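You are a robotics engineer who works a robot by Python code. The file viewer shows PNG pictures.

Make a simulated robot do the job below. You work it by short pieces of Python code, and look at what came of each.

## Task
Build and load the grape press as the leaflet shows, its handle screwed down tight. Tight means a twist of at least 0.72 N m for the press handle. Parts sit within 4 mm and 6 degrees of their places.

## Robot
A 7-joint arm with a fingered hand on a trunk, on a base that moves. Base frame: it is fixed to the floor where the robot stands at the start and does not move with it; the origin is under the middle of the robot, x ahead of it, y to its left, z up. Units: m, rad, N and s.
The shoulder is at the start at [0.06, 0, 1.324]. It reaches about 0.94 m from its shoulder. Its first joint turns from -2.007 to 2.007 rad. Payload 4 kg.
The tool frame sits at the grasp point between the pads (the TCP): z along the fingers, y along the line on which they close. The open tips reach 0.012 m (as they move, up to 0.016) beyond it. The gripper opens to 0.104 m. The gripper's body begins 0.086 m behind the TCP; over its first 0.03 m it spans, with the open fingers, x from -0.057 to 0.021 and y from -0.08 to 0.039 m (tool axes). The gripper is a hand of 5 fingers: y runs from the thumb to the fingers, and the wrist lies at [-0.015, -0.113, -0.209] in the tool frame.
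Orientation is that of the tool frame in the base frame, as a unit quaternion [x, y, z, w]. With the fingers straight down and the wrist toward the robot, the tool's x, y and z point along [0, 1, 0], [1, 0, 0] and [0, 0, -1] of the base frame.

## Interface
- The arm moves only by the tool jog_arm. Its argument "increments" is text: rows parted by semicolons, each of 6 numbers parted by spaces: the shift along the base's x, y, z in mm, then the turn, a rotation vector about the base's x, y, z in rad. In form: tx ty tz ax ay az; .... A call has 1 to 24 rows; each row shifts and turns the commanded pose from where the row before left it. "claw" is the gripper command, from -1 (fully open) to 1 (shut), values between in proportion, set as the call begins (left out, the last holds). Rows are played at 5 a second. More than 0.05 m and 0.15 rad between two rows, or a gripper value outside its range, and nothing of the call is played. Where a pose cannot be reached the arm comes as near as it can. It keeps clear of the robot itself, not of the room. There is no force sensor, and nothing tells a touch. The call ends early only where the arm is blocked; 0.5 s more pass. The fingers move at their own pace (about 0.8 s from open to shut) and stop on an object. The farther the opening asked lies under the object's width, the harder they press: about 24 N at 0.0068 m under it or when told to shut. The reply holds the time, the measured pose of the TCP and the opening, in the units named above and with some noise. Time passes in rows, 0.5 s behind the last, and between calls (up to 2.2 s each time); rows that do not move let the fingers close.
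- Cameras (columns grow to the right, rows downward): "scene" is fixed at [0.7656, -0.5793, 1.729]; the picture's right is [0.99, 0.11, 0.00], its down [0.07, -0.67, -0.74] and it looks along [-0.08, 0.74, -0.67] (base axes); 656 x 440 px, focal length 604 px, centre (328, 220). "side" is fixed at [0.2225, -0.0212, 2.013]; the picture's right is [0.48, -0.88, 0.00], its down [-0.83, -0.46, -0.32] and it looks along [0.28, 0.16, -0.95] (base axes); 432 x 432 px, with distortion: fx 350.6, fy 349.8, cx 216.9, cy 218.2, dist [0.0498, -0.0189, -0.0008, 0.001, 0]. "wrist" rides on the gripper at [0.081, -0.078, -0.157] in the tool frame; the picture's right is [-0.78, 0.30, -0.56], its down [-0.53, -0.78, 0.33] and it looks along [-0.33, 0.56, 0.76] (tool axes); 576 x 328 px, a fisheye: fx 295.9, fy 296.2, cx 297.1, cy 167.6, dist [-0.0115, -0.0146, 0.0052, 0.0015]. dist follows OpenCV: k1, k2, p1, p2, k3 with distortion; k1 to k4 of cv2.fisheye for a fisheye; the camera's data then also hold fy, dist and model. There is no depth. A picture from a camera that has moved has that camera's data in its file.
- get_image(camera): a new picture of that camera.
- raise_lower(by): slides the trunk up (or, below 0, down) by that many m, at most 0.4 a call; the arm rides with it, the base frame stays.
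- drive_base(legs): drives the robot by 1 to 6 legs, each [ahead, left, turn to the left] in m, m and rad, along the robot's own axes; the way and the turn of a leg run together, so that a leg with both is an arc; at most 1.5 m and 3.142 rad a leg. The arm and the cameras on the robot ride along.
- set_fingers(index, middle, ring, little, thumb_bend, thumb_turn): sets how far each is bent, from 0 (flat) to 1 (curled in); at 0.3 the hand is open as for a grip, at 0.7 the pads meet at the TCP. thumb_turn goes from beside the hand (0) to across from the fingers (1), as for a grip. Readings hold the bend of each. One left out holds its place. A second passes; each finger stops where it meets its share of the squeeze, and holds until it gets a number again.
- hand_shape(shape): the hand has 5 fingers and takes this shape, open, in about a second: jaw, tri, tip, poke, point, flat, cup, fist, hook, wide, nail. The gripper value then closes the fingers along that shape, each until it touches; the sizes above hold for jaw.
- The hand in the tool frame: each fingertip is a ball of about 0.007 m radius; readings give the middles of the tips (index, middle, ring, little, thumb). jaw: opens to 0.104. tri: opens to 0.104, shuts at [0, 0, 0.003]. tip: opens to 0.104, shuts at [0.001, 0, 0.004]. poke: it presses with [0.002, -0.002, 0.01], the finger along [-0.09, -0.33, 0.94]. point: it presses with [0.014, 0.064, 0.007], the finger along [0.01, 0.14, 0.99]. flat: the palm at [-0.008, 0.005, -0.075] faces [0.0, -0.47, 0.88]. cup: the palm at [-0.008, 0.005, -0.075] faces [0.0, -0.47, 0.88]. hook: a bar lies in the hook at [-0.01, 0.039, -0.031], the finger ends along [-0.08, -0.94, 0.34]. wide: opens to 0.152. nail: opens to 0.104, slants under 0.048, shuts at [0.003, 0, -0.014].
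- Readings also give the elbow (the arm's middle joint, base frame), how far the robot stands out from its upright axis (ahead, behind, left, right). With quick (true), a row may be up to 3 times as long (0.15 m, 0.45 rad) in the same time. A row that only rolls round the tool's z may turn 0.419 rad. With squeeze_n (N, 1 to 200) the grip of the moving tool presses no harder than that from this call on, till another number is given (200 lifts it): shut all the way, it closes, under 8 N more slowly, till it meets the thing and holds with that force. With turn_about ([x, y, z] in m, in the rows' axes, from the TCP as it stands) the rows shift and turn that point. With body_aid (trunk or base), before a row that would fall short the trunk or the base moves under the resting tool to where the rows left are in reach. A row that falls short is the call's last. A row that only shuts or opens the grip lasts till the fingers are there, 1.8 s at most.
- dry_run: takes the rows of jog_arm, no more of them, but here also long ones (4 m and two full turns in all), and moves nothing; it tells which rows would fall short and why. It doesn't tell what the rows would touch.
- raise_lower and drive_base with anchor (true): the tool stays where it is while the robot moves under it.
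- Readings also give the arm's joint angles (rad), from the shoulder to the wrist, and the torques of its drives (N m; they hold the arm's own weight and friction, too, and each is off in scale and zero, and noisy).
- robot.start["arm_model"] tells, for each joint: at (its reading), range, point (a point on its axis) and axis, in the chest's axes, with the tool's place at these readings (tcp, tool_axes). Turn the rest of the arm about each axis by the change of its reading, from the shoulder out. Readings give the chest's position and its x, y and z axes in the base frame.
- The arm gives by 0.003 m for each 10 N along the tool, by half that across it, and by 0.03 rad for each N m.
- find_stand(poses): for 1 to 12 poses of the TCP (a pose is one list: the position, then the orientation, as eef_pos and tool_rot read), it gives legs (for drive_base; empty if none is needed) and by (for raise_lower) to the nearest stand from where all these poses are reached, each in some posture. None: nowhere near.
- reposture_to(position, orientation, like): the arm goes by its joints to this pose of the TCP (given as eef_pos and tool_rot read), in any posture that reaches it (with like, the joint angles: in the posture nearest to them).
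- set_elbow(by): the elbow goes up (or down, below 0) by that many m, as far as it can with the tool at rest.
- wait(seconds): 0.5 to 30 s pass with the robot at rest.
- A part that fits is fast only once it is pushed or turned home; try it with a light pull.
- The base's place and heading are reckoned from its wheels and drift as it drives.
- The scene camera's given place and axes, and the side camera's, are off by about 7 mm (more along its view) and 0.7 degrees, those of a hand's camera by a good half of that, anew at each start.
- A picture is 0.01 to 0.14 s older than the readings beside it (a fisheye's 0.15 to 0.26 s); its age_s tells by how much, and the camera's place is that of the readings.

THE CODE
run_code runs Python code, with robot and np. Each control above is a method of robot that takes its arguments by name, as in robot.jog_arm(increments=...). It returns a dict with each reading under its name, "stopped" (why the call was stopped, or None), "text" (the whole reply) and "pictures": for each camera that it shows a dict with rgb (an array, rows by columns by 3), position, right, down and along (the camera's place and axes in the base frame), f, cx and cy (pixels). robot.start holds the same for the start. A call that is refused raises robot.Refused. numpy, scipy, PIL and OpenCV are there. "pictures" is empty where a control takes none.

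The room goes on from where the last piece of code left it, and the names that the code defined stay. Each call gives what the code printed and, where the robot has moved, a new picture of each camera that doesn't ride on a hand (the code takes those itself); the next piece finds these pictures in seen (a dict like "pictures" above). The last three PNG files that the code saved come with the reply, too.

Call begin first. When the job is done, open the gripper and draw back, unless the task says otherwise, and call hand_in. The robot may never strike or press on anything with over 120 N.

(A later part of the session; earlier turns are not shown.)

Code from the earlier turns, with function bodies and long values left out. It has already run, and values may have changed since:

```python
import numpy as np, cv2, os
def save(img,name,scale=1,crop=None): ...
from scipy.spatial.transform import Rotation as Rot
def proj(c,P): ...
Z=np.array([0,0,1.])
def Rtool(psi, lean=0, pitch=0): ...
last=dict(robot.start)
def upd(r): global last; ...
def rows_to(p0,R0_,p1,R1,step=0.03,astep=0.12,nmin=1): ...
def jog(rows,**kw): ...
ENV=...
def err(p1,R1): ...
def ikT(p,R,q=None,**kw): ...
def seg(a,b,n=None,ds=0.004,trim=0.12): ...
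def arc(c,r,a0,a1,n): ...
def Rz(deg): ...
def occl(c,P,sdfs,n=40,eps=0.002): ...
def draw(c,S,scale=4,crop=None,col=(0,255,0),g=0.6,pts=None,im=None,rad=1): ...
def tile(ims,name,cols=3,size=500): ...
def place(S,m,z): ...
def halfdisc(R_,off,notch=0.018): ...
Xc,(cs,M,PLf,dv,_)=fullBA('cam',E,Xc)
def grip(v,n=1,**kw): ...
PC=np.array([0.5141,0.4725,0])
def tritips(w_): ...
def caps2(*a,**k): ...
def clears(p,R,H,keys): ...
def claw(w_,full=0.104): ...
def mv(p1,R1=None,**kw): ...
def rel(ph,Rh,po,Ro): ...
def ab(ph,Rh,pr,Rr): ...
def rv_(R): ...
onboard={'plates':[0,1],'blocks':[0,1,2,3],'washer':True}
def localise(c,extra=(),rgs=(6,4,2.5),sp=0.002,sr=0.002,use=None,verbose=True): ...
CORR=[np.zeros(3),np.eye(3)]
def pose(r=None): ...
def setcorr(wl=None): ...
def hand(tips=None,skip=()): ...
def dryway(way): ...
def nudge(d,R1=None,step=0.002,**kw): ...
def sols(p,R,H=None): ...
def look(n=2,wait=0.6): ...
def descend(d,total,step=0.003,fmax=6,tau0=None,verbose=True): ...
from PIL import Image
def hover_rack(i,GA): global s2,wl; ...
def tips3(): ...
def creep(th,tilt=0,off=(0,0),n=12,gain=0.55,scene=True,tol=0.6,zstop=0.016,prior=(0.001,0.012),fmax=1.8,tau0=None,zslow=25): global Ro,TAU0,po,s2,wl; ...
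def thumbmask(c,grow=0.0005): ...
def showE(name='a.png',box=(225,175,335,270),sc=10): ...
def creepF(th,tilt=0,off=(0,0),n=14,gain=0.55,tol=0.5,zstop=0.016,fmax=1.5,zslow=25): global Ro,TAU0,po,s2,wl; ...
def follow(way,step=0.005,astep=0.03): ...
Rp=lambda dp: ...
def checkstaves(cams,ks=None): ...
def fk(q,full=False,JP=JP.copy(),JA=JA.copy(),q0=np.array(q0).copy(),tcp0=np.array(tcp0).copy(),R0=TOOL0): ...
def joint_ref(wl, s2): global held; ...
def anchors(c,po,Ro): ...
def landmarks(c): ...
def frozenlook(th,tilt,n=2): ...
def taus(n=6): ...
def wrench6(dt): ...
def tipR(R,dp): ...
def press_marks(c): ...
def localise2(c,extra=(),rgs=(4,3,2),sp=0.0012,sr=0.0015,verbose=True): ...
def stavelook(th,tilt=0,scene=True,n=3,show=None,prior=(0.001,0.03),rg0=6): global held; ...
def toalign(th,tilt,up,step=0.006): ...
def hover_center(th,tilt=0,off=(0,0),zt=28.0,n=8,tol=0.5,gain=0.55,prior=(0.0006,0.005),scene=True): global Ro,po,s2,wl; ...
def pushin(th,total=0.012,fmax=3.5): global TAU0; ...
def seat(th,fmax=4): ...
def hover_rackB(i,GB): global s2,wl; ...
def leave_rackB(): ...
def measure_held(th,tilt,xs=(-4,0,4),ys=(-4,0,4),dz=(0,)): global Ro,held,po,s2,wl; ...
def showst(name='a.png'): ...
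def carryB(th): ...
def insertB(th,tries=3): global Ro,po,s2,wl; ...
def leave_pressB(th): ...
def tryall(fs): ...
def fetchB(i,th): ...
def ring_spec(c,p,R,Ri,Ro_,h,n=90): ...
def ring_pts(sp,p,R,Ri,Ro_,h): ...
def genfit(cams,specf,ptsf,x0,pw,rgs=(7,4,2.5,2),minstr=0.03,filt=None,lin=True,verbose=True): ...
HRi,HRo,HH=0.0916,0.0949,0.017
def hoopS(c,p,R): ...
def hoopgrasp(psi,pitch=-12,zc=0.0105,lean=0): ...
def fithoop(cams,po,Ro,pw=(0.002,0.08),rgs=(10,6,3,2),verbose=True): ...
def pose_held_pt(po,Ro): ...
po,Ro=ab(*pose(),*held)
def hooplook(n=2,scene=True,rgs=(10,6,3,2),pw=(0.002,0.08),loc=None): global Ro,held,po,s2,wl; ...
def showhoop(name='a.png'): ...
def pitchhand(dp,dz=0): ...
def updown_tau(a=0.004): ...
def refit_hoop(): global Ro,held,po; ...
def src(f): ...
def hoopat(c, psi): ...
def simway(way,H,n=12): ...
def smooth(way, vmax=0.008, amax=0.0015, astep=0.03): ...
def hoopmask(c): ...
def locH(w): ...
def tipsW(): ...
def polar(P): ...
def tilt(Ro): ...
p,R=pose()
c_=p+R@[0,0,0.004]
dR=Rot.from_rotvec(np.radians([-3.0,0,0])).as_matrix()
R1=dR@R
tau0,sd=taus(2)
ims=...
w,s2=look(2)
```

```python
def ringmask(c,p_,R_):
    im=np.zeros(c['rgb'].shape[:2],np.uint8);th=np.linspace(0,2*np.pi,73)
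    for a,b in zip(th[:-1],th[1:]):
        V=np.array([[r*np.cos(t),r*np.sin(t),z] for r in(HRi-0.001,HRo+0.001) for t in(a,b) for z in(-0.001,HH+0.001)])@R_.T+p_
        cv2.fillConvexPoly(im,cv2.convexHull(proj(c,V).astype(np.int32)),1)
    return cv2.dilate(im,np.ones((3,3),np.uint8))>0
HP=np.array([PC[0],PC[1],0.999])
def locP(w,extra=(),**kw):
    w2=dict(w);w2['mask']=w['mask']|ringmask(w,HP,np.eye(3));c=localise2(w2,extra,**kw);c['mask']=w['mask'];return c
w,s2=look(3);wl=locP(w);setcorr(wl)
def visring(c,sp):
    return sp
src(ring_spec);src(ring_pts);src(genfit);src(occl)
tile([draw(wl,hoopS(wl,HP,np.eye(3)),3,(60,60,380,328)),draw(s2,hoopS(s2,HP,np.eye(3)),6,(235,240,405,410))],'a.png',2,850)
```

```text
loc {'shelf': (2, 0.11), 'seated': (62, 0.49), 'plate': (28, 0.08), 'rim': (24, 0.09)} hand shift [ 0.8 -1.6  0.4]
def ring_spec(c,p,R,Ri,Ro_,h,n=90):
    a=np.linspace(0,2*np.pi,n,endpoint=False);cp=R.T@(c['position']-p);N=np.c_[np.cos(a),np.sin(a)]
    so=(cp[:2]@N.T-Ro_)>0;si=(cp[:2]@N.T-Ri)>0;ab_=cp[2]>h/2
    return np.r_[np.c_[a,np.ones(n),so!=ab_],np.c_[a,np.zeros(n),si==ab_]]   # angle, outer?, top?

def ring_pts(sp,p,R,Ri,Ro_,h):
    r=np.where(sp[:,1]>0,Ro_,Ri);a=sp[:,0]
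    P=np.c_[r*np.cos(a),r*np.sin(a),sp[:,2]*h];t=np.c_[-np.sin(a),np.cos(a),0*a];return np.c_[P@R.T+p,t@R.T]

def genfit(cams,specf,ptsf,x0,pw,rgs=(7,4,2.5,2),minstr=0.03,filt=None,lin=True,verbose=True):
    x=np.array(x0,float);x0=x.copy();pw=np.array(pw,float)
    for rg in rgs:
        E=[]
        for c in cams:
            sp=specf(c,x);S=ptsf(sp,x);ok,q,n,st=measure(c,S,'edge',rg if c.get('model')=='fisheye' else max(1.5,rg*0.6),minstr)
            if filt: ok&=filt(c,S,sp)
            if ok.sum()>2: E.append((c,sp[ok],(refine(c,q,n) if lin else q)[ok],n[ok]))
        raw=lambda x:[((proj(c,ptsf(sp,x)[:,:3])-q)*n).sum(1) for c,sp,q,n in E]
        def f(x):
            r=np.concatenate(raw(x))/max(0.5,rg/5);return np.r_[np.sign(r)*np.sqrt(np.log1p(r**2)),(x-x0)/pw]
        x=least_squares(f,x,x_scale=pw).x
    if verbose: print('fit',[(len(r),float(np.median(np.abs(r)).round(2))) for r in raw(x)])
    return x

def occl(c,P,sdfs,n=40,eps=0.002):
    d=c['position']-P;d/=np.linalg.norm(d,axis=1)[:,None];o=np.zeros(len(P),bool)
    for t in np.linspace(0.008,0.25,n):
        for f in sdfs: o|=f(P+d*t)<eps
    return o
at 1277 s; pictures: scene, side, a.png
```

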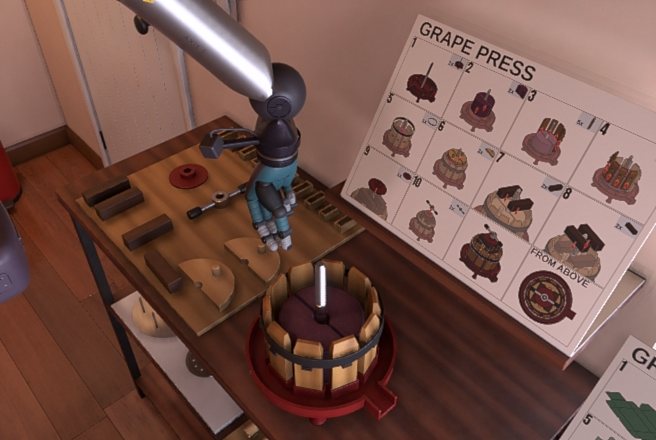

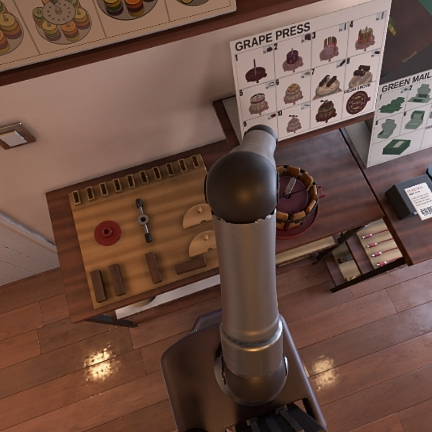

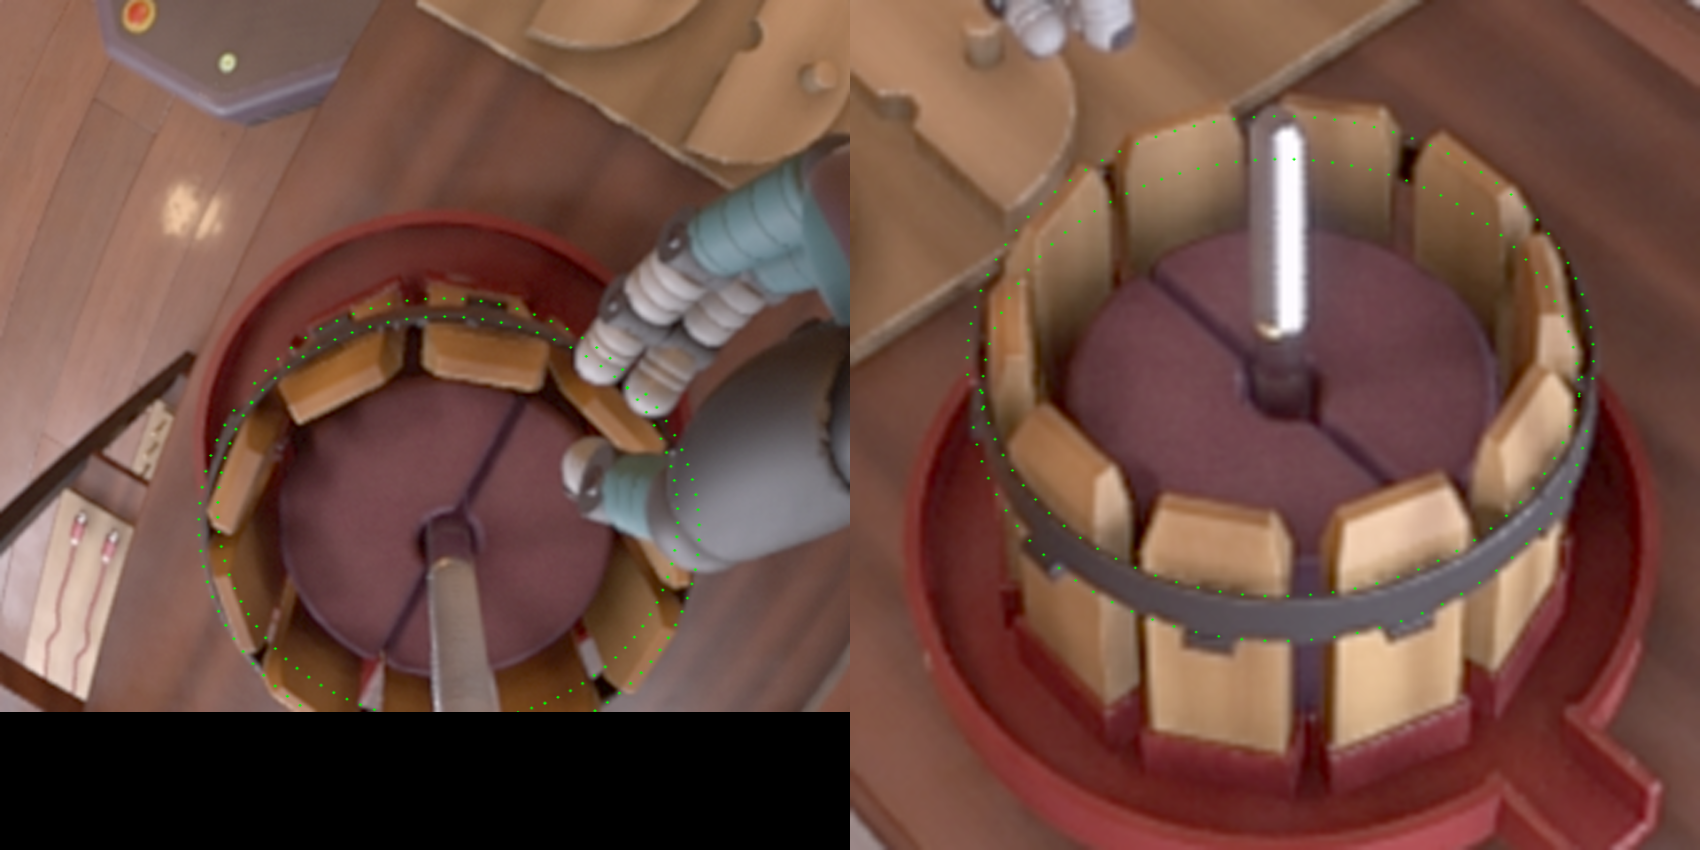

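```python
ENV['hoop']=lambda P:np.hypot(np.maximum(np.abs(np.hypot(P[:,0]-PC[0],P[:,1]-PC[1])-0.09325)-0.00165,0),np.maximum(np.abs(P[:,2]-1.0075)-0.0085,0))
Ht=hand(tritips(0.027))
def knobgrasp(k,psi,lean,pitch):
    R=Rtool(psi,lean,pitch);return np.array(k)-R@[0,0,0.004],R
for nm,sg in (('far',1),('near',-1)):
    res=[]
    for psi in range(0,360,15):
        for lean in (-15,0,15):
            for pitch in (-30,-15,0):
                ph,Rh=knobgrasp([PC[0],PC[1]+sg*0.046,1.026],psi,lean,pitch)
                d=clears(ph,Rh,Ht,['spindle','staves','shelf','leaflet']);dm=min(d['spindle'],d['shelf']-8,d['leaflet']-8,d['staves']+4)
                if dm>7: res.append((dm,psi,lean,pitch,d))
    print(nm)
    for dm,psi,lean,pitch,d in res:
        if lean==0 or dm>12:
            ph,Rh=knobgrasp([PC[0],PC[1]+sg*0.046,1.026],psi,lean,pitch);s=sols(ph,Rh,Ht)
            pp=psi if sg>0 else psi+180;s1=sols(*knobgrasp([0.245,0.55 if sg>0 else 0.45,0.899],pp,lean,pitch),Ht)
            print(psi,lean,pitch,list(d.values()),s and (round(float(s[0][0]),2),s[0][1].round(1).tolist()),s1 and (round(float(s1[0][0]),2),s1[0][1].round(1).tolist()))
```

```text
far
195 0 -15 [17.7, 5.2, 33.0, 37.0] (0.67, [0.2, 1.4, -1.0, 1.1, -2.0, -1.5, 0.2]) (0.48, [-0.2, 1.4, -0.6, 1.4, -1.9, -1.1, 0.4])
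195 0 0 [16.0, 8.8, 28.9, 34.4] (0.95, [0.5, 1.4, -0.6, 0.8, -2.3, -1.7, 0.3]) (0.58, [-0.1, 1.5, -0.6, 1.2, -1.9, -1.3, 0.4])
210 0 -30 [12.7, 4.4, 48.6, 54.2] (0.52, [-0.0, 1.3, -1.0, 1.4, -2.0, -1.2, -0.1]) (0.47, [-0.4, 1.3, -0.6, 1.5, -2.1, -0.8, 0.3])
210 0 -15 [11.6, 12.0, 41.4, 45.2] (0.75, [0.1, 1.4, -1.0, 1.1, -2.1, -1.6, -0.0]) (0.55, [-0.2, 1.4, -0.6, 1.3, -2.0, -1.1, 0.3])
210 0 0 [11.7, 7.0, 30.6, 26.0] (1.31, [0.4, 1.4, -0.6, 0.8, -2.4, -1.8, 0.2]) (0.71, [-0.1, 1.5, -0.6, 1.1, -2.0, -1.4, 0.3])
near
15 0 -15 [17.7, 5.2, 127.4, 123.3] (0.21, [0.2, 0.9, -0.6, 1.9, 0.8, 0.3, 0.0]) (0.33, [-0.3, 1.3, -0.6, 1.7, -1.8, -1.0, 0.1])
15 0 0 [16.0, 8.8, 124.5, 125.6] (0.29, [0.3, 0.8, -0.2, 2.0, 1.2, -0.3, -0.4]) (0.44, [-0.2, 1.4, -0.6, 1.6, -1.8, -1.3, 0.1])
30 0 -30 [12.7, 4.4, 118.5, 118.7] (0.03, [0.5, 0.9, -0.2, 1.7, 0.3, 0.5, 0.1]) (0.35, [-0.5, 1.3, -0.6, 1.8, -1.8, -0.7, -0.0])
30 0 -15 [11.6, 12.0, 127.1, 132.9] (0.35, [0.5, 0.8, -0.2, 1.9, 0.2, 0.1, 0.2]) (0.39, [-0.3, 1.3, -0.6, 1.7, -1.9, -1.0, 0.0])
30 0 0 [11.7, 7.0, 132.0, 139.6] (0.12, [0.4, 0.8, -0.2, 2.1, 0.4, -0.3, 0.1]) (0.53, [-0.2, 1.4, -0.6, 1.5, -2.0, -1.3, 0.0])
at 1277 s; pictures: none, as the robot has not moved
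```

```python
for psi,pitch in ((195,-20),(200,-22),(200,-25),(205,-25)):
    ph,Rh=knobgrasp([PC[0],PC[1]+0.046,1.026],psi,0,pitch);print(psi,pitch,clears(ph,Rh,Ht,['spindle','staves','shelf','leaflet']),ikT(ph,Rh)[0].round(2))
PSI,PIT=200,-22
setcorr()
way=[knobgrasp([0.40,0.47,1.15],185,0,-30),knobgrasp([0.25,0.50,1.03],PSI,0,PIT),knobgrasp([0.2488,0.5506,0.899],PSI,0,PIT),knobgrasp([0.25,0.53,1.05],PSI,0,PIT),knobgrasp([0.36,0.52,1.17],PSI,0,PIT),knobgrasp([PC[0],PC[1]+0.06,1.17],PSI,0,PIT),knobgrasp([PC[0],PC[1]+0.046,1.026],PSI,0,PIT)]
print(dryway(way));simway(way,Ht)
```

```text
195 -20 {'spindle': 18.1, 'staves': 3.5, 'shelf': 34.4, 'leaflet': 37.9} [ 0.79  1.09  0.33  1.22 -0.11  1.09 -2.37]
200 -22 {'spindle': 16.9, 'staves': 5.6, 'shelf': 39.1, 'leaflet': 42.5} [ 0.8   1.08  0.37  1.25 -0.19  1.06 -2.39]
200 -25 {'spindle': 16.3, 'staves': 2.8, 'shelf': 40.0, 'leaflet': 43.6} [ 0.79  1.05  0.34  1.3  -0.21  1.   -2.37]
205 -25 {'spindle': 15.1, 'staves': 4.9, 'shelf': 43.3, 'leaflet': 47.6} [ 0.81  1.06  0.4   1.3  -0.28  1.01 -2.41]
(True, 'every row is in reach\n')
[ 0.97  0.69  0.78  1.74 -0.43  0.96 -1.7 ] 0.037 staves
[ 0.75  1.08  0.89  1.72 -0.73  0.86 -1.51] 0.092 staves
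[ 0.63  1.46  0.83  1.39 -0.93  0.83 -1.53] -0.026 low
[ 0.74  1.12  0.96  1.61 -0.75  0.97 -1.51] -0.013 low
[ 0.98  0.89  1.02  1.53 -0.53  1.23 -1.81] 0.048 upshelf
[ 1.06  1.04  0.95  1.18 -0.58  1.44 -2.12] 0.045 upshelf
[ 1.09  1.29  0.95  1.25 -0.81  1.23 -2.07] 0.006 staves
at 1277 s; pictures: scene, side
```

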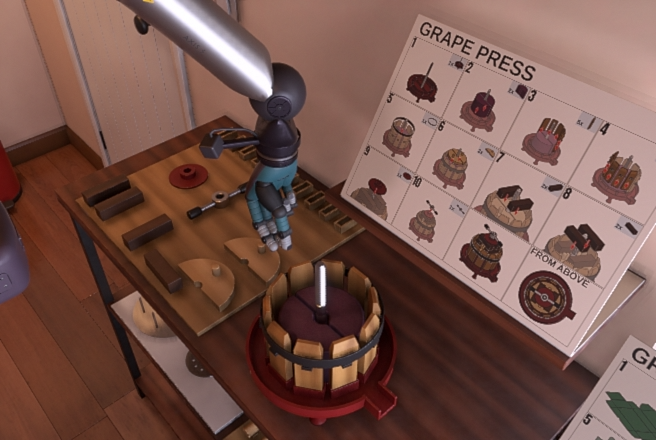

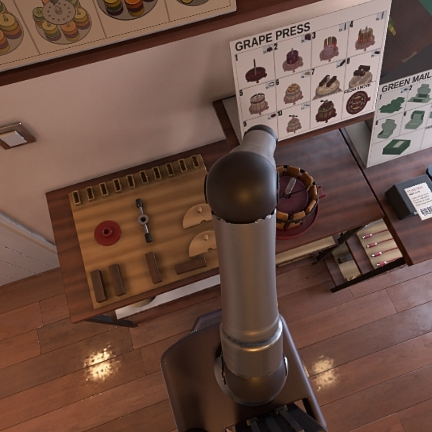

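```python
PSI,PIT=202,-18
mv(*knobgrasp([0.385,0.50,1.125],180,0,-34))
grip(claw(0.030),2)
mv(*knobgrasp([0.30,0.56,1.04],190,0,-34))
wA,sA=look(2);wAl=locP(wA)
mv(*knobgrasp([0.2488,0.5506,0.975],PSI,0,PIT))
w,s2=look(3);wl=localise(w);setcorr(wl)
m=M['plates'];S=np.vstack([place(halfdisc(m[7],m[8]),m[3*i:3*i+3],m[6]) for i in (0,1)])
tile([draw(wAl,hoopS(wAl,HP,np.eye(3)),3,(0,100,400,328)),draw(wl,S,3,(60,40,400,328))],'a.png',2,900)
print(np.round(last['joint angles'],2))
```

```text
loc {'seated': (64, 0.35), 'plate': (45, 0.12), 'rim': (24, 0.17)} hand shift [1.2 0.9 1.3]
loc {'sock': 7, 'plate': 38, 'block': 32} med 0.24 hand shift [ 1.6 -1.2 -0.2] [ 0.02 -0.11 -0.02]
[ 0.16  1.06  0.05  1.45  0.34  0.82 -2.34]
at 1284 s; pictures: scene, side, a.png
```

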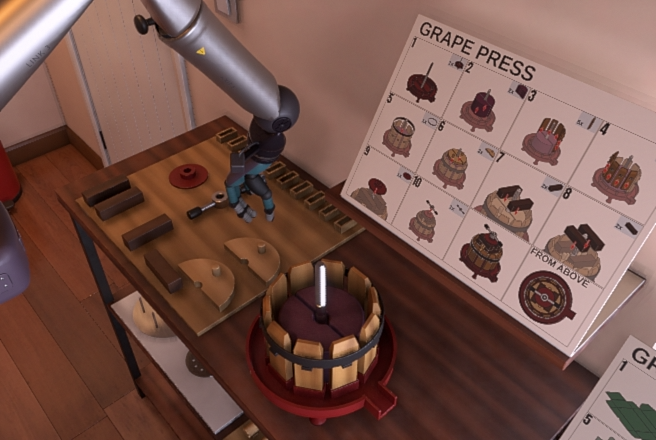

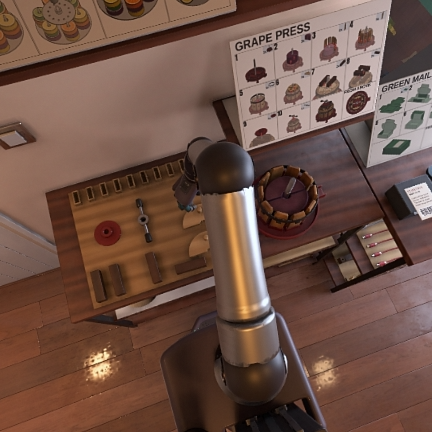

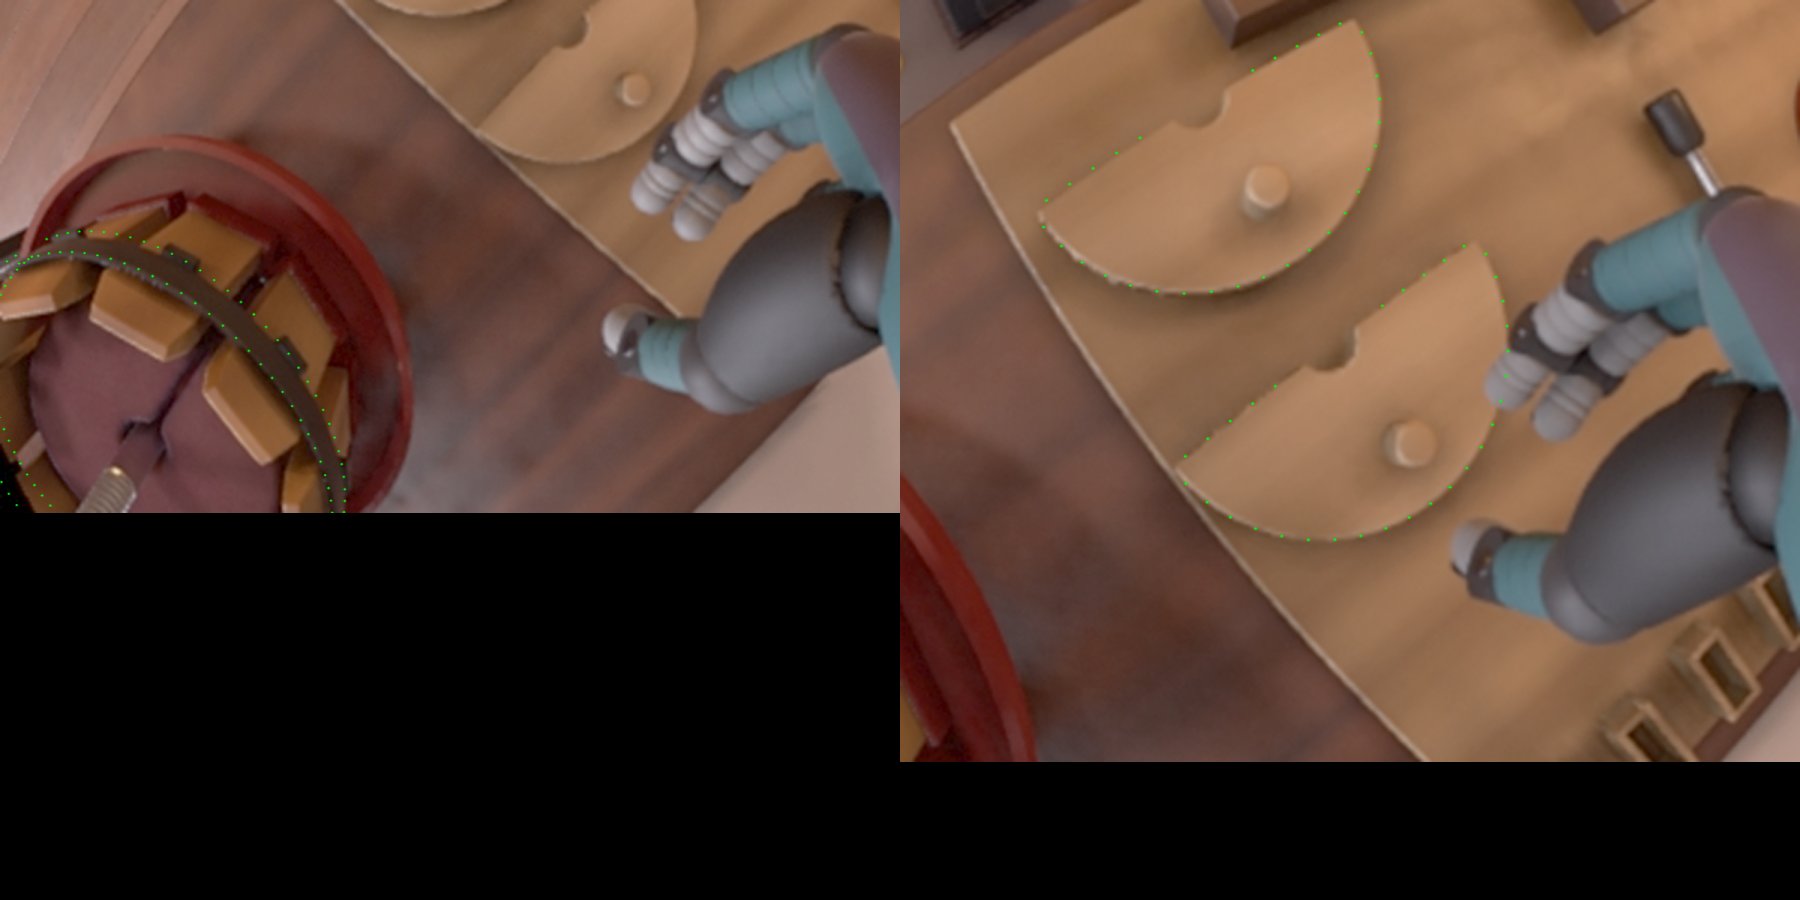

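```python
m=M['plates']
def platepose(i): return np.array([m[3*i],m[3*i+1],0.870]),Rz(m[3*i+2]*100)
PR,PO,PH=0.0706,0.0019,0.017
def knobS(c,p,R,x):
    dx,dk,rk,hk=x[:4];k=p+R@[dx,dk,PH];a=np.linspace(0,2*np.pi,20,endpoint=False)
    top=arc(np.zeros(3),rk,0,342,20);top=np.c_[top[:,:3]@R.T+k+R[:,2]*hk,top[:,3:]@R.T]
    d=c['position']-k;t=np.cross(R[:,2],d);t/=np.linalg.norm(t)
    return np.vstack([top]+[seg(k+s*rk*t+R[:,2]*0.003,k+s*rk*t+R[:,2]*hk,4) for s in(-1,1)])
def notchS(p,R,rn):
    S=arc(np.zeros(3)+Z*PH,rn,25,155,9);return np.c_[S[:,:3]@R.T+p,S[:,3:]@R.T]
x=np.array([0,0.046,0.0075,0.022,0.011])
cams=[wAl,wl,s2]
def specf(c,x): return np.array([(id(c),j) for j in range(2*37)],dtype=object)
CI={id(c):c for c in cams}
def ptsf(sp,x):
    c=CI[sp[0,0]];S=np.vstack([np.vstack([knobS(c,*platepose(i),x),notchS(*platepose(i),x[4])]) for i in(0,1)]);return S[sp[:,1].astype(int)]
x=genfit(cams,specf,ptsf,x,[0.002,0.003,0.001,0.003,0.002],rgs=(4,3,2,1.5),minstr=0.015);print(x.round(4));KN=x
tile([draw(c,ptsf(specf(c,x),x),8) for c in cams],'a.png',3,620)
```

```text
fit [(74, 0.21), (74, 0.23), (70, 0.46)]
[-0.0001  0.045   0.0073  0.0179  0.011 ]
at 1284 s; pictures: a.png
```

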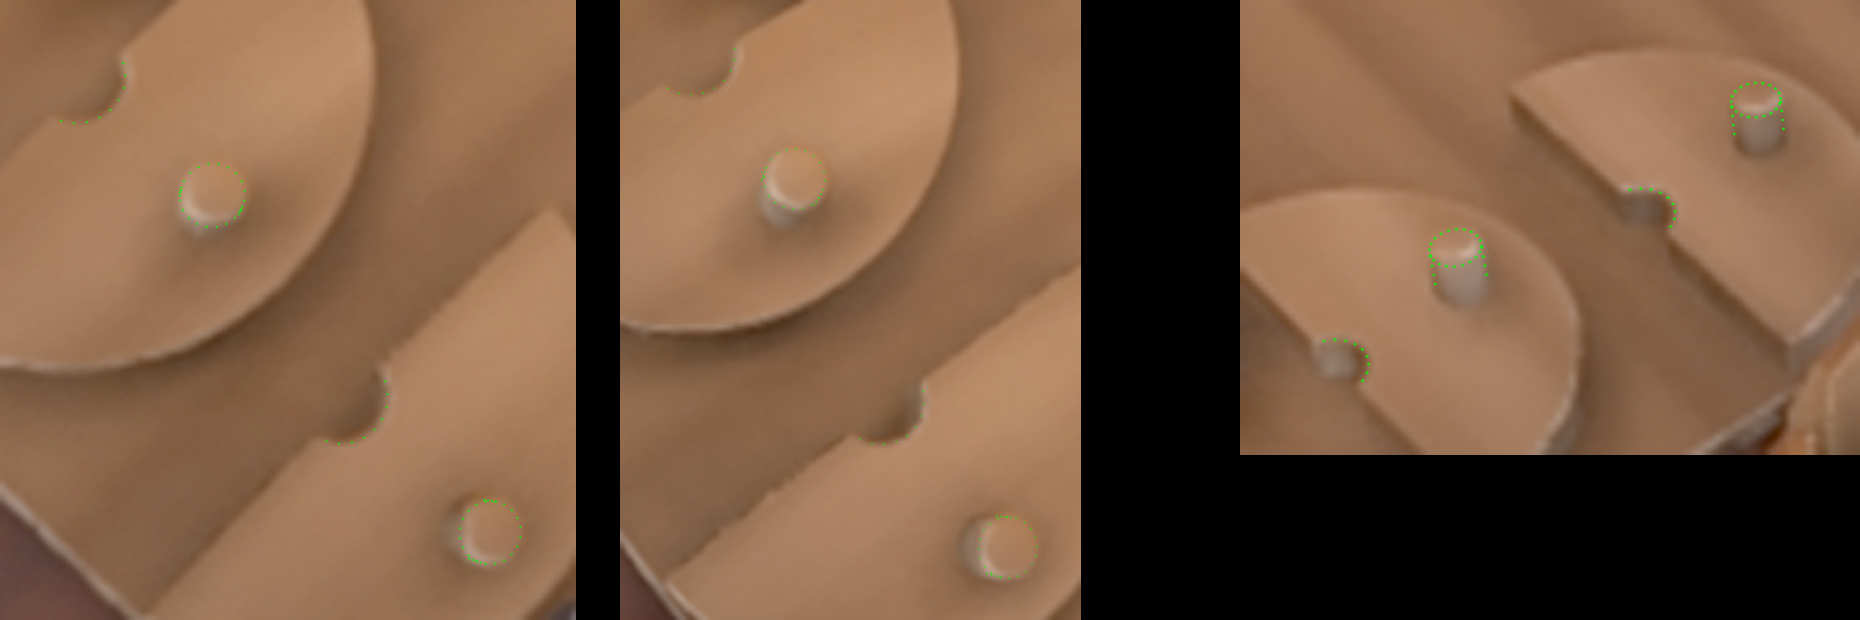

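```python
KD,KR,KH=0.045,0.0074,0.018
def knobgrasp(k,psi,lean,pitch):
    R=Rtool(psi,lean,pitch);return np.array(k)-R@[-0.0006,0.0012,0.004],R
PSI,PIT=200,-2
ph,Rh=knobgrasp([PC[0],PC[1]+KD,1.014+0.0105],PSI,0,PIT);print(clears(ph,Rh,Ht,['spindle','staves','shelf','leaflet']))
p1,R1_=platepose(1);K1=p1+R1_@[0,KD,PH+0.0105];print(K1)
way=[knobgrasp(K1+Z*0.04,PSI,0,PIT),knobgrasp(K1,PSI,0,PIT),knobgrasp([0.25,0.53,1.05],PSI,0,PIT),knobgrasp([0.36,0.51,1.16],PSI,0,PIT),knobgrasp([PC[0],PC[1]+0.05,1.16],PSI,0,PIT),knobgrasp([PC[0],PC[1]+KD,1.0245],PSI,0,PIT)]
print(dryway(way));simway(way,Ht)
```

```text
{'spindle': 13.1, 'staves': 9.7, 'shelf': 32.0, 'leaflet': 33.8}
[0.2486 0.5496 0.8975]
(True, 'every row is in reach\n')
[ 0.8   1.58  1.05  1.25 -0.71  1.13 -1.82] 0.017 leaflet
[ 0.78  1.67  1.06  1.19 -0.78  1.12 -1.84] -0.02 low
[ 0.88  1.33  1.11  1.44 -0.58  1.19 -1.75] -0.008 low
[ 1.05  1.09  1.08  1.36 -0.37  1.45 -1.95] 0.057 leaflet
[ 1.    1.21  0.91  0.86 -0.39  1.76 -2.26] 0.047 spindle
[ 1.02  1.45  0.96  0.87 -0.57  1.6  -2.29] 0.01 staves
at 1284 s; pictures: scene, side
```

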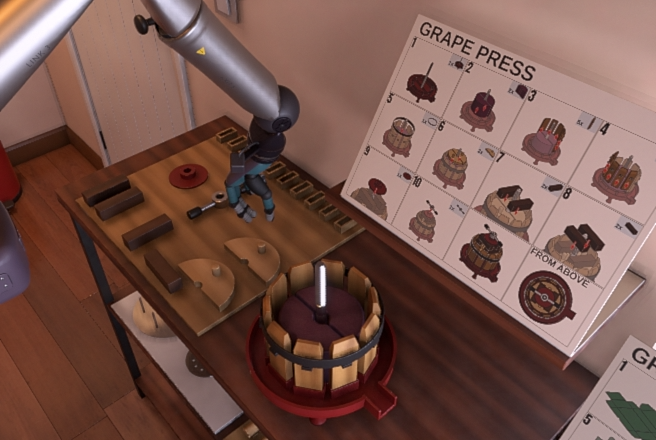

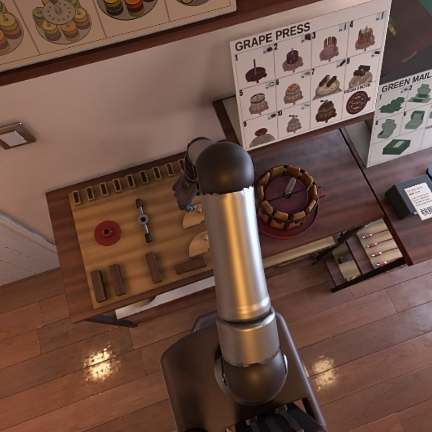

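```python
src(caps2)
p0,R0p=platepose(0);K0=p0+R0p@[0,KD,PH+0.0105]
for nm,K in (('p1',K1),('p0',K0)):
    for psi in (165,180,190,200):
        for pit in (-2,-8):
            o=[]
            for dz in (0,0.03):
                ph,Rh=knobgrasp(K+Z*dz,psi,0,pit);o.append(clears(ph,Rh,Ht,['shelf','leaflet','staves']))
            print(nm,psi,pit,o)
for psi in (340,350,0,10,20):
    for pit in (-2,-8):
        ph,Rh=knobgrasp([PC[0],PC[1]-KD,1.0245],psi,0,pit);s=sols(ph,Rh,Ht);print(psi,pit,clears(ph,Rh,Ht,['spindle','staves']),[(round(float(c),2),q.round(1).tolist()) for c,q in s[:2]])
```

```text
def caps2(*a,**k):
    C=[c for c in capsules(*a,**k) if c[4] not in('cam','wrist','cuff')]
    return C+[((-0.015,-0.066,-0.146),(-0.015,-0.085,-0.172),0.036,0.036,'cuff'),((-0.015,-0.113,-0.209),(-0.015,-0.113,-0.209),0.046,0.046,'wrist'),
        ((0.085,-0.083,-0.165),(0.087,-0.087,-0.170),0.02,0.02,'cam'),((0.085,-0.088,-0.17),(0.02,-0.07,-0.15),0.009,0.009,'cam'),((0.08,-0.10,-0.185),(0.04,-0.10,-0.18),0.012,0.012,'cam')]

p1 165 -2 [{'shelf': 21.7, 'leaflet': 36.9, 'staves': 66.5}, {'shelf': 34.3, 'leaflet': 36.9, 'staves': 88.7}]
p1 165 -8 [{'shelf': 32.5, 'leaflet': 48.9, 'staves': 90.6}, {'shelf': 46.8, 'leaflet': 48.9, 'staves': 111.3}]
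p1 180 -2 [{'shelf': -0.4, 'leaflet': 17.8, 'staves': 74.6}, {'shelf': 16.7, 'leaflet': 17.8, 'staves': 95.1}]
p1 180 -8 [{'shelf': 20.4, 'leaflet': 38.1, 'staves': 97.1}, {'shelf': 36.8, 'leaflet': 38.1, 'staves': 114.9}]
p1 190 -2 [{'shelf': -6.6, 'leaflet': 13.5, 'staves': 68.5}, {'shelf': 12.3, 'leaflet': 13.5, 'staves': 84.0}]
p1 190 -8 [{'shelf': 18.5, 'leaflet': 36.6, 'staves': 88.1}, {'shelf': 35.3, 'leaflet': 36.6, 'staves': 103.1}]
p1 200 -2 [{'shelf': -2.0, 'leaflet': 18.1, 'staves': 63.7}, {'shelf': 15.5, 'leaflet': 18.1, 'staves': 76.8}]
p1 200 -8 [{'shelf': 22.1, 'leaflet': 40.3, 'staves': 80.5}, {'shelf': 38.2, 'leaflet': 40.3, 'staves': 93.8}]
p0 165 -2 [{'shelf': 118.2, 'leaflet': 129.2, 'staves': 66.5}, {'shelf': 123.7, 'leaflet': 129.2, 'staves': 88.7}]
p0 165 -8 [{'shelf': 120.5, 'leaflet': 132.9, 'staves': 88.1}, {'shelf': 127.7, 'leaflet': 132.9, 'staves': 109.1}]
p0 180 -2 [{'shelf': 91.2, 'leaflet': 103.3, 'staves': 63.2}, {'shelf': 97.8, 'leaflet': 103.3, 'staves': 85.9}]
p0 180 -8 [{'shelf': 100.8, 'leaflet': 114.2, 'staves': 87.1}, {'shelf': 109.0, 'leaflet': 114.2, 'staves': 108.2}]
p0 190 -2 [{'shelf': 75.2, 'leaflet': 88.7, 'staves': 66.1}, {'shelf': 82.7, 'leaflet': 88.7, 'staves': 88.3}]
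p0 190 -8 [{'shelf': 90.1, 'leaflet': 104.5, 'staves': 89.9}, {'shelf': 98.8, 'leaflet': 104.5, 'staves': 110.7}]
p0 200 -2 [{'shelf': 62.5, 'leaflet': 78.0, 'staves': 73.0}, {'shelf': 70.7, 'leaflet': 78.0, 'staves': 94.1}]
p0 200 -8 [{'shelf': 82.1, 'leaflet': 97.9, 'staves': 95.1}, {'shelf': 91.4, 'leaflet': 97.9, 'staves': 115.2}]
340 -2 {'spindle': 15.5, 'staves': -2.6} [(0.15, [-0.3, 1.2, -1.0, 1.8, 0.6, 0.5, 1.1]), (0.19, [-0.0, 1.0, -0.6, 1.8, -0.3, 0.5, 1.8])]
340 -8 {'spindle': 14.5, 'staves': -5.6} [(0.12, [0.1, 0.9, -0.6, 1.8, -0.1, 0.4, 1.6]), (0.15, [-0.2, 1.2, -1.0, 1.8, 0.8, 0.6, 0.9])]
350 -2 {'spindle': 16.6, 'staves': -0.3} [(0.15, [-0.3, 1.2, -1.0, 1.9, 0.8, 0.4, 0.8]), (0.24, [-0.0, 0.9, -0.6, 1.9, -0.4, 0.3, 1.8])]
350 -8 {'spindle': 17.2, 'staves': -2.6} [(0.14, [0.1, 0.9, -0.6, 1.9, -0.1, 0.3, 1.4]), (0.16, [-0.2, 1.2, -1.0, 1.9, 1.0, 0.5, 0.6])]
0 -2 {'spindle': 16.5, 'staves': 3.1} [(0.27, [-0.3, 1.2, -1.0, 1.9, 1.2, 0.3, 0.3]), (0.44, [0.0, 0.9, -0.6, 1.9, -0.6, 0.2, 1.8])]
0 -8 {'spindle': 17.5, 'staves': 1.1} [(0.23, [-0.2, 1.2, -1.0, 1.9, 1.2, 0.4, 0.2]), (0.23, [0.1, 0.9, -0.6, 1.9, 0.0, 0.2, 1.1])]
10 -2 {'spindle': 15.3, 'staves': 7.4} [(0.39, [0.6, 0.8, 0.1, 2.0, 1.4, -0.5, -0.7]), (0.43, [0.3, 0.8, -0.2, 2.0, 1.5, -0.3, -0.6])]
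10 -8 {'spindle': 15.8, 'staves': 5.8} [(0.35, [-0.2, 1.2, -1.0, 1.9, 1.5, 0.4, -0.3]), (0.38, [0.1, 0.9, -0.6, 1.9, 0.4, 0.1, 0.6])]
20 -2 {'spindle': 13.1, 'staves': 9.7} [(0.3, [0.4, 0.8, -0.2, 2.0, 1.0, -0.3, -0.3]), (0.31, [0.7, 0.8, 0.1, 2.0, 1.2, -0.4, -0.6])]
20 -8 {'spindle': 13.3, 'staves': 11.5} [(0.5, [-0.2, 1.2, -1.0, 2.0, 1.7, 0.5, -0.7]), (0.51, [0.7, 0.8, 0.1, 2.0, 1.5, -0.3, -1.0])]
at 1284 s; pictures: none, as the robot has not moved
```

```python
PSI,PIT=200,-4
mv(*knobgrasp(K0+Z*0.075,PSI,0,PIT))
mv(*knobgrasp(K0+Z*0.028,PSI,0,PIT),skip=('low',),step=0.012)
def plateS(c,p,R):
    S=halfdisc(PR,PO,0.015);S[:,2]=PH;S=np.c_[S[:,:3]@R.T+p,S[:,3:]@R.T]
    return np.vstack([S,knobS(c,p,R,[0,KD,KR,KH])[:20],notchS(p,R,0.011)])
def fitplate(cams,p,R,pw=(0.003,0.003,0.0003,0.002,0.002,0.05),rgs=(6,4,2,1.5),piv=None,filt=None,verbose=True):
    g=p+R@[0,KD,PH+0.01] if piv is None else piv
    def P_(x): dR=Rot.from_rotvec(x[3:]).as_matrix();return g+x[:3]+dR@(p-g),dR@R
    CI={id(c):c for c in cams}
    def specf(c,x):
        S=plateS(c,*P_(x));ok=np.ones(len(S),bool);pp,RR=P_(x);out=np.cross(S[:,3:],RR[:,2]);out[-9:]*=-1
        ok=((c['position']-S[:,:3])*out).sum(1)<0.25*np.linalg.norm(c['position']-S[:,:3],axis=1)
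        return np.array([(id(c),j) for j in np.where(ok)[0]],dtype=object)
    ptsf=lambda sp,x:plateS(CI[sp[0,0]],*P_(x))[sp[:,1].astype(int)]
    return P_(genfit(cams,specf,ptsf,np.zeros(6),pw,rgs=rgs,minstr=0.015,filt=filt,verbose=verbose))
w,s2=look(3);wl=localise(w);setcorr(wl)
pa,Ra=fitplate([wl],*platepose(0));print(pa.round(4),rv_(Ra).round(1));K=pa+Ra@[0,KD,PH+0.0105]
print(K.round(4),err(*knobgrasp(K+Z*0.028,PSI,0,PIT)),tips3())
tile([draw(wl,plateS(wl,pa,Ra),4,(130,60,400,300))],'a.png',1,900)
```

```text
loc {'plate': 17, 'block': 72} med 0.23 hand shift [ 2.2  0.6 -1.5] [ 0.04 -0.23 -0.05]
fit [(43, 0.23)]
[0.2392 0.4053 0.8697] [ 0.  -0.   0.4]
[0.239  0.4503 0.8972] (array([ 0.243 , -1.3655, -0.0225]), array([ 0.0041, -0.0092,  0.0057])) (0.0282, [[9.2, 21.3, 3.4], [-8.8, 22.0, 4.5], [0.3, -22.3, 3.3]])
at 1287 s; pictures: scene, side, a.png
```

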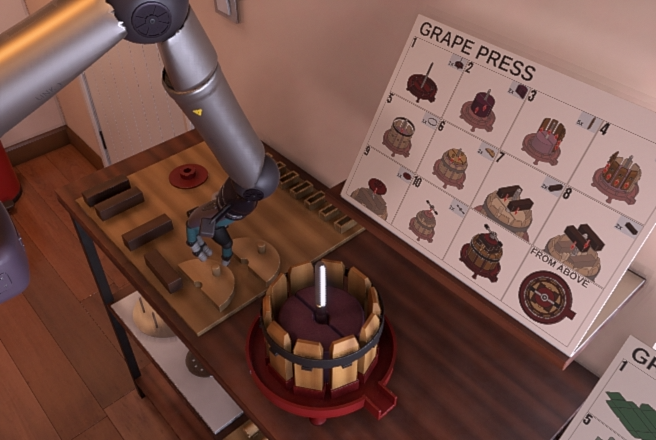

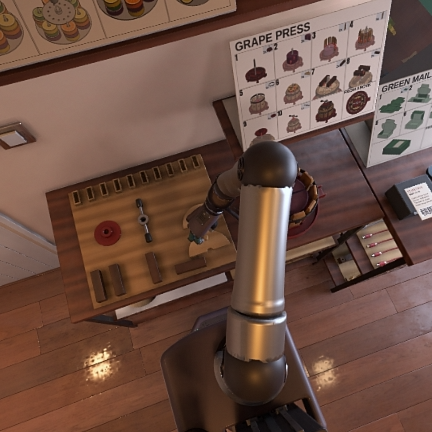

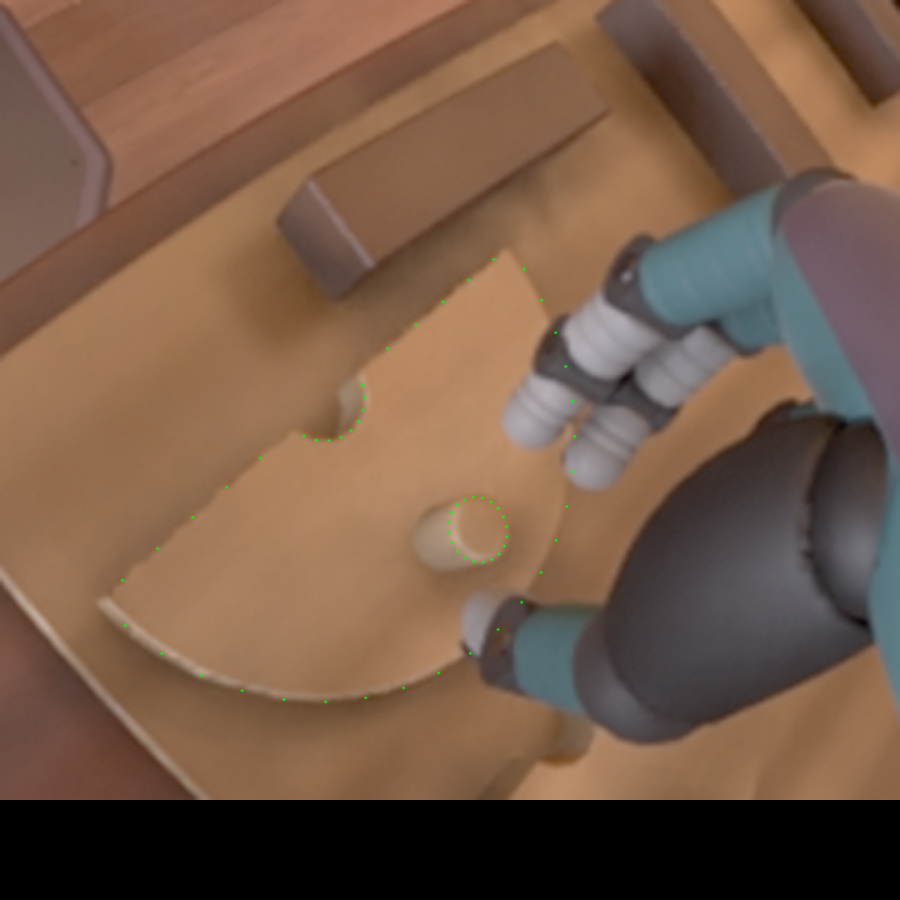

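```python
def knobgrasp(k,psi,lean,pitch):
    R=Rtool(psi,lean,pitch);return np.array(k)-R@[0.0001,0.0012,0.004],R
mv(*knobgrasp(K+Z*0.006,PSI,0,PIT),skip=('low',),step=0.006)
w,s2=look(2);wl=localise(w);setcorr(wl)
pa,Ra=fitplate([wl],pa,Ra);K=pa+Ra@[0,KD,PH+0.0105]
e,a=err(*knobgrasp(K+Z*0.006,PSI,0,PIT));print(K.round(4),e,a)
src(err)
```

```text
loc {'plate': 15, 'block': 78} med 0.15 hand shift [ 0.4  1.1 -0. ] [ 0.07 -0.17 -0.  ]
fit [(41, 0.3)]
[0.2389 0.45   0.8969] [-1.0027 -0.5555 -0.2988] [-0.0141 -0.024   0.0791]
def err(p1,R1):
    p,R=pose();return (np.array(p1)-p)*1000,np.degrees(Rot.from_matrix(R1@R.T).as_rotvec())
at 1289 s; pictures: scene, side
```

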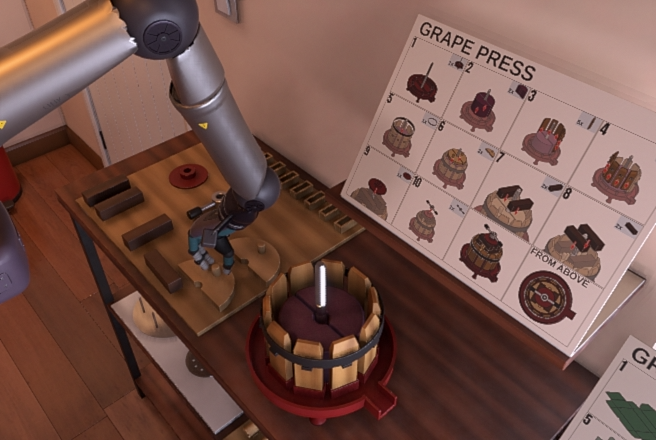

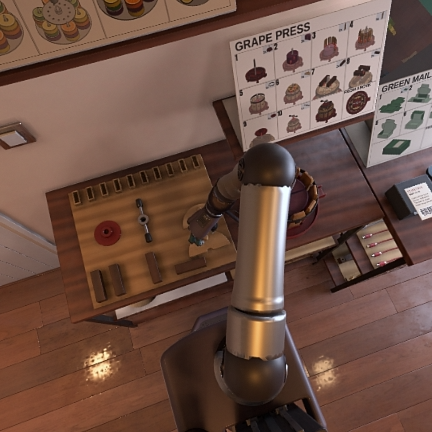

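```python
nudge(np.r_[e[:2]*0.0007,-0.006],step=0.003)
grip(1,5,squeeze_n=6);print(tips3());grip(1,3,squeeze_n=12);print(tips3())
onboard['plates']=[1]
PV=np.array([(PR*np.cos(a),max(PO,PR*np.sin(a)),z) for z in(0,PH) for a in np.linspace(0,np.pi,25)])
w,s2=look(2);wl=localise(w,[PV@Ra.T+pa]);setcorr(wl)
pa,Ra=fitplate([wl],pa,Ra);held=rel(*wl['hand'],pa,Ra);print(pa.round(4),rv_(Ra).round(1),'knob in tool',((held[0]+held[1]@[0,KD,PH+0.0105])*1000).round(1))
im0=draw(wl,plateS(wl,pa,Ra),4,(130,60,400,300))
nudge([0,0,0.010],step=0.002);upd(robot.wait(seconds=1))
def platelook(n=2,loc=None,scene=False,pw=(0.001,0.001,0.001,0.05,0.05,0.08)):
    global held,wl,s2,po,Ro
    w,s2=look(n)
    if loc is None: wl=dict(w);wl['position']=w['position']+CORR[0];wl['hand']=(w['hand'][0]+CORR[0],w['hand'][1])
    else:
        p_,R_=ab(w['hand'][0]+CORR[0],w['hand'][1],*held);wl=loc(w,[PV@R_.T+p_]);setcorr(wl)
    po,Ro=ab(*wl['hand'],*held);po,Ro=fitplate([wl,s2] if scene else [wl],po,Ro,pw,verbose=False);held=rel(*wl['hand'],po,Ro)
    print('centre',po.round(4),'tilt',tilt(Ro),'yaw',np.degrees(np.arctan2(Ro[1,0],Ro[0,0])).round(1),'knob in tool',((held[0]+held[1]@[0,KD,PH+0.0105])*1000).round(1))
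def showplate(extra=[]):
    c=proj(s2,po[None])[0].astype(int);tile(extra+[draw(wl,plateS(wl,po,Ro),4,(130,60,400,328)),draw(s2,plateS(s2,po,Ro),6,(max(0,c[0]-70),max(0,c[1]-70),c[0]+70,min(440,c[1]+70)))],'a.png',2+len(extra),850 if not extra else 620)
platelook();showplate([im0]);print(tips3())
```

```text
(0.0081, [[7.9, 11.5, 4.7], [-8.3, 9.7, 3.6], [0.8, -13.0, 2.5]])
(0.0055, [[9.6, 11.7, 4.5], [-8.5, 9.2, 4.4], [0.4, -11.5, 2.2]])
loc {'plate': 3, 'block': 78} med 0.18 hand shift [ 1.  -0.1 -0.8] [ 0.02 -0.13 -0.08]
fit [(29, 0.3)]
[0.2388 0.4049 0.8691] [ 0.  -0.1 -1.1] knob in tool [0.  0.7 3.9]
centre [0.2396 0.4058 0.8778] tilt [-2.5 -1. ] yaw 0.6 knob in tool [0.2 0.7 4.4]
(0.0058, [[9.6, 11.7, 4.5], [-8.5, 9.3, 5.3], [0.4, -11.5, 2.2]])
at 1297 s; pictures: scene, side, a.png
```

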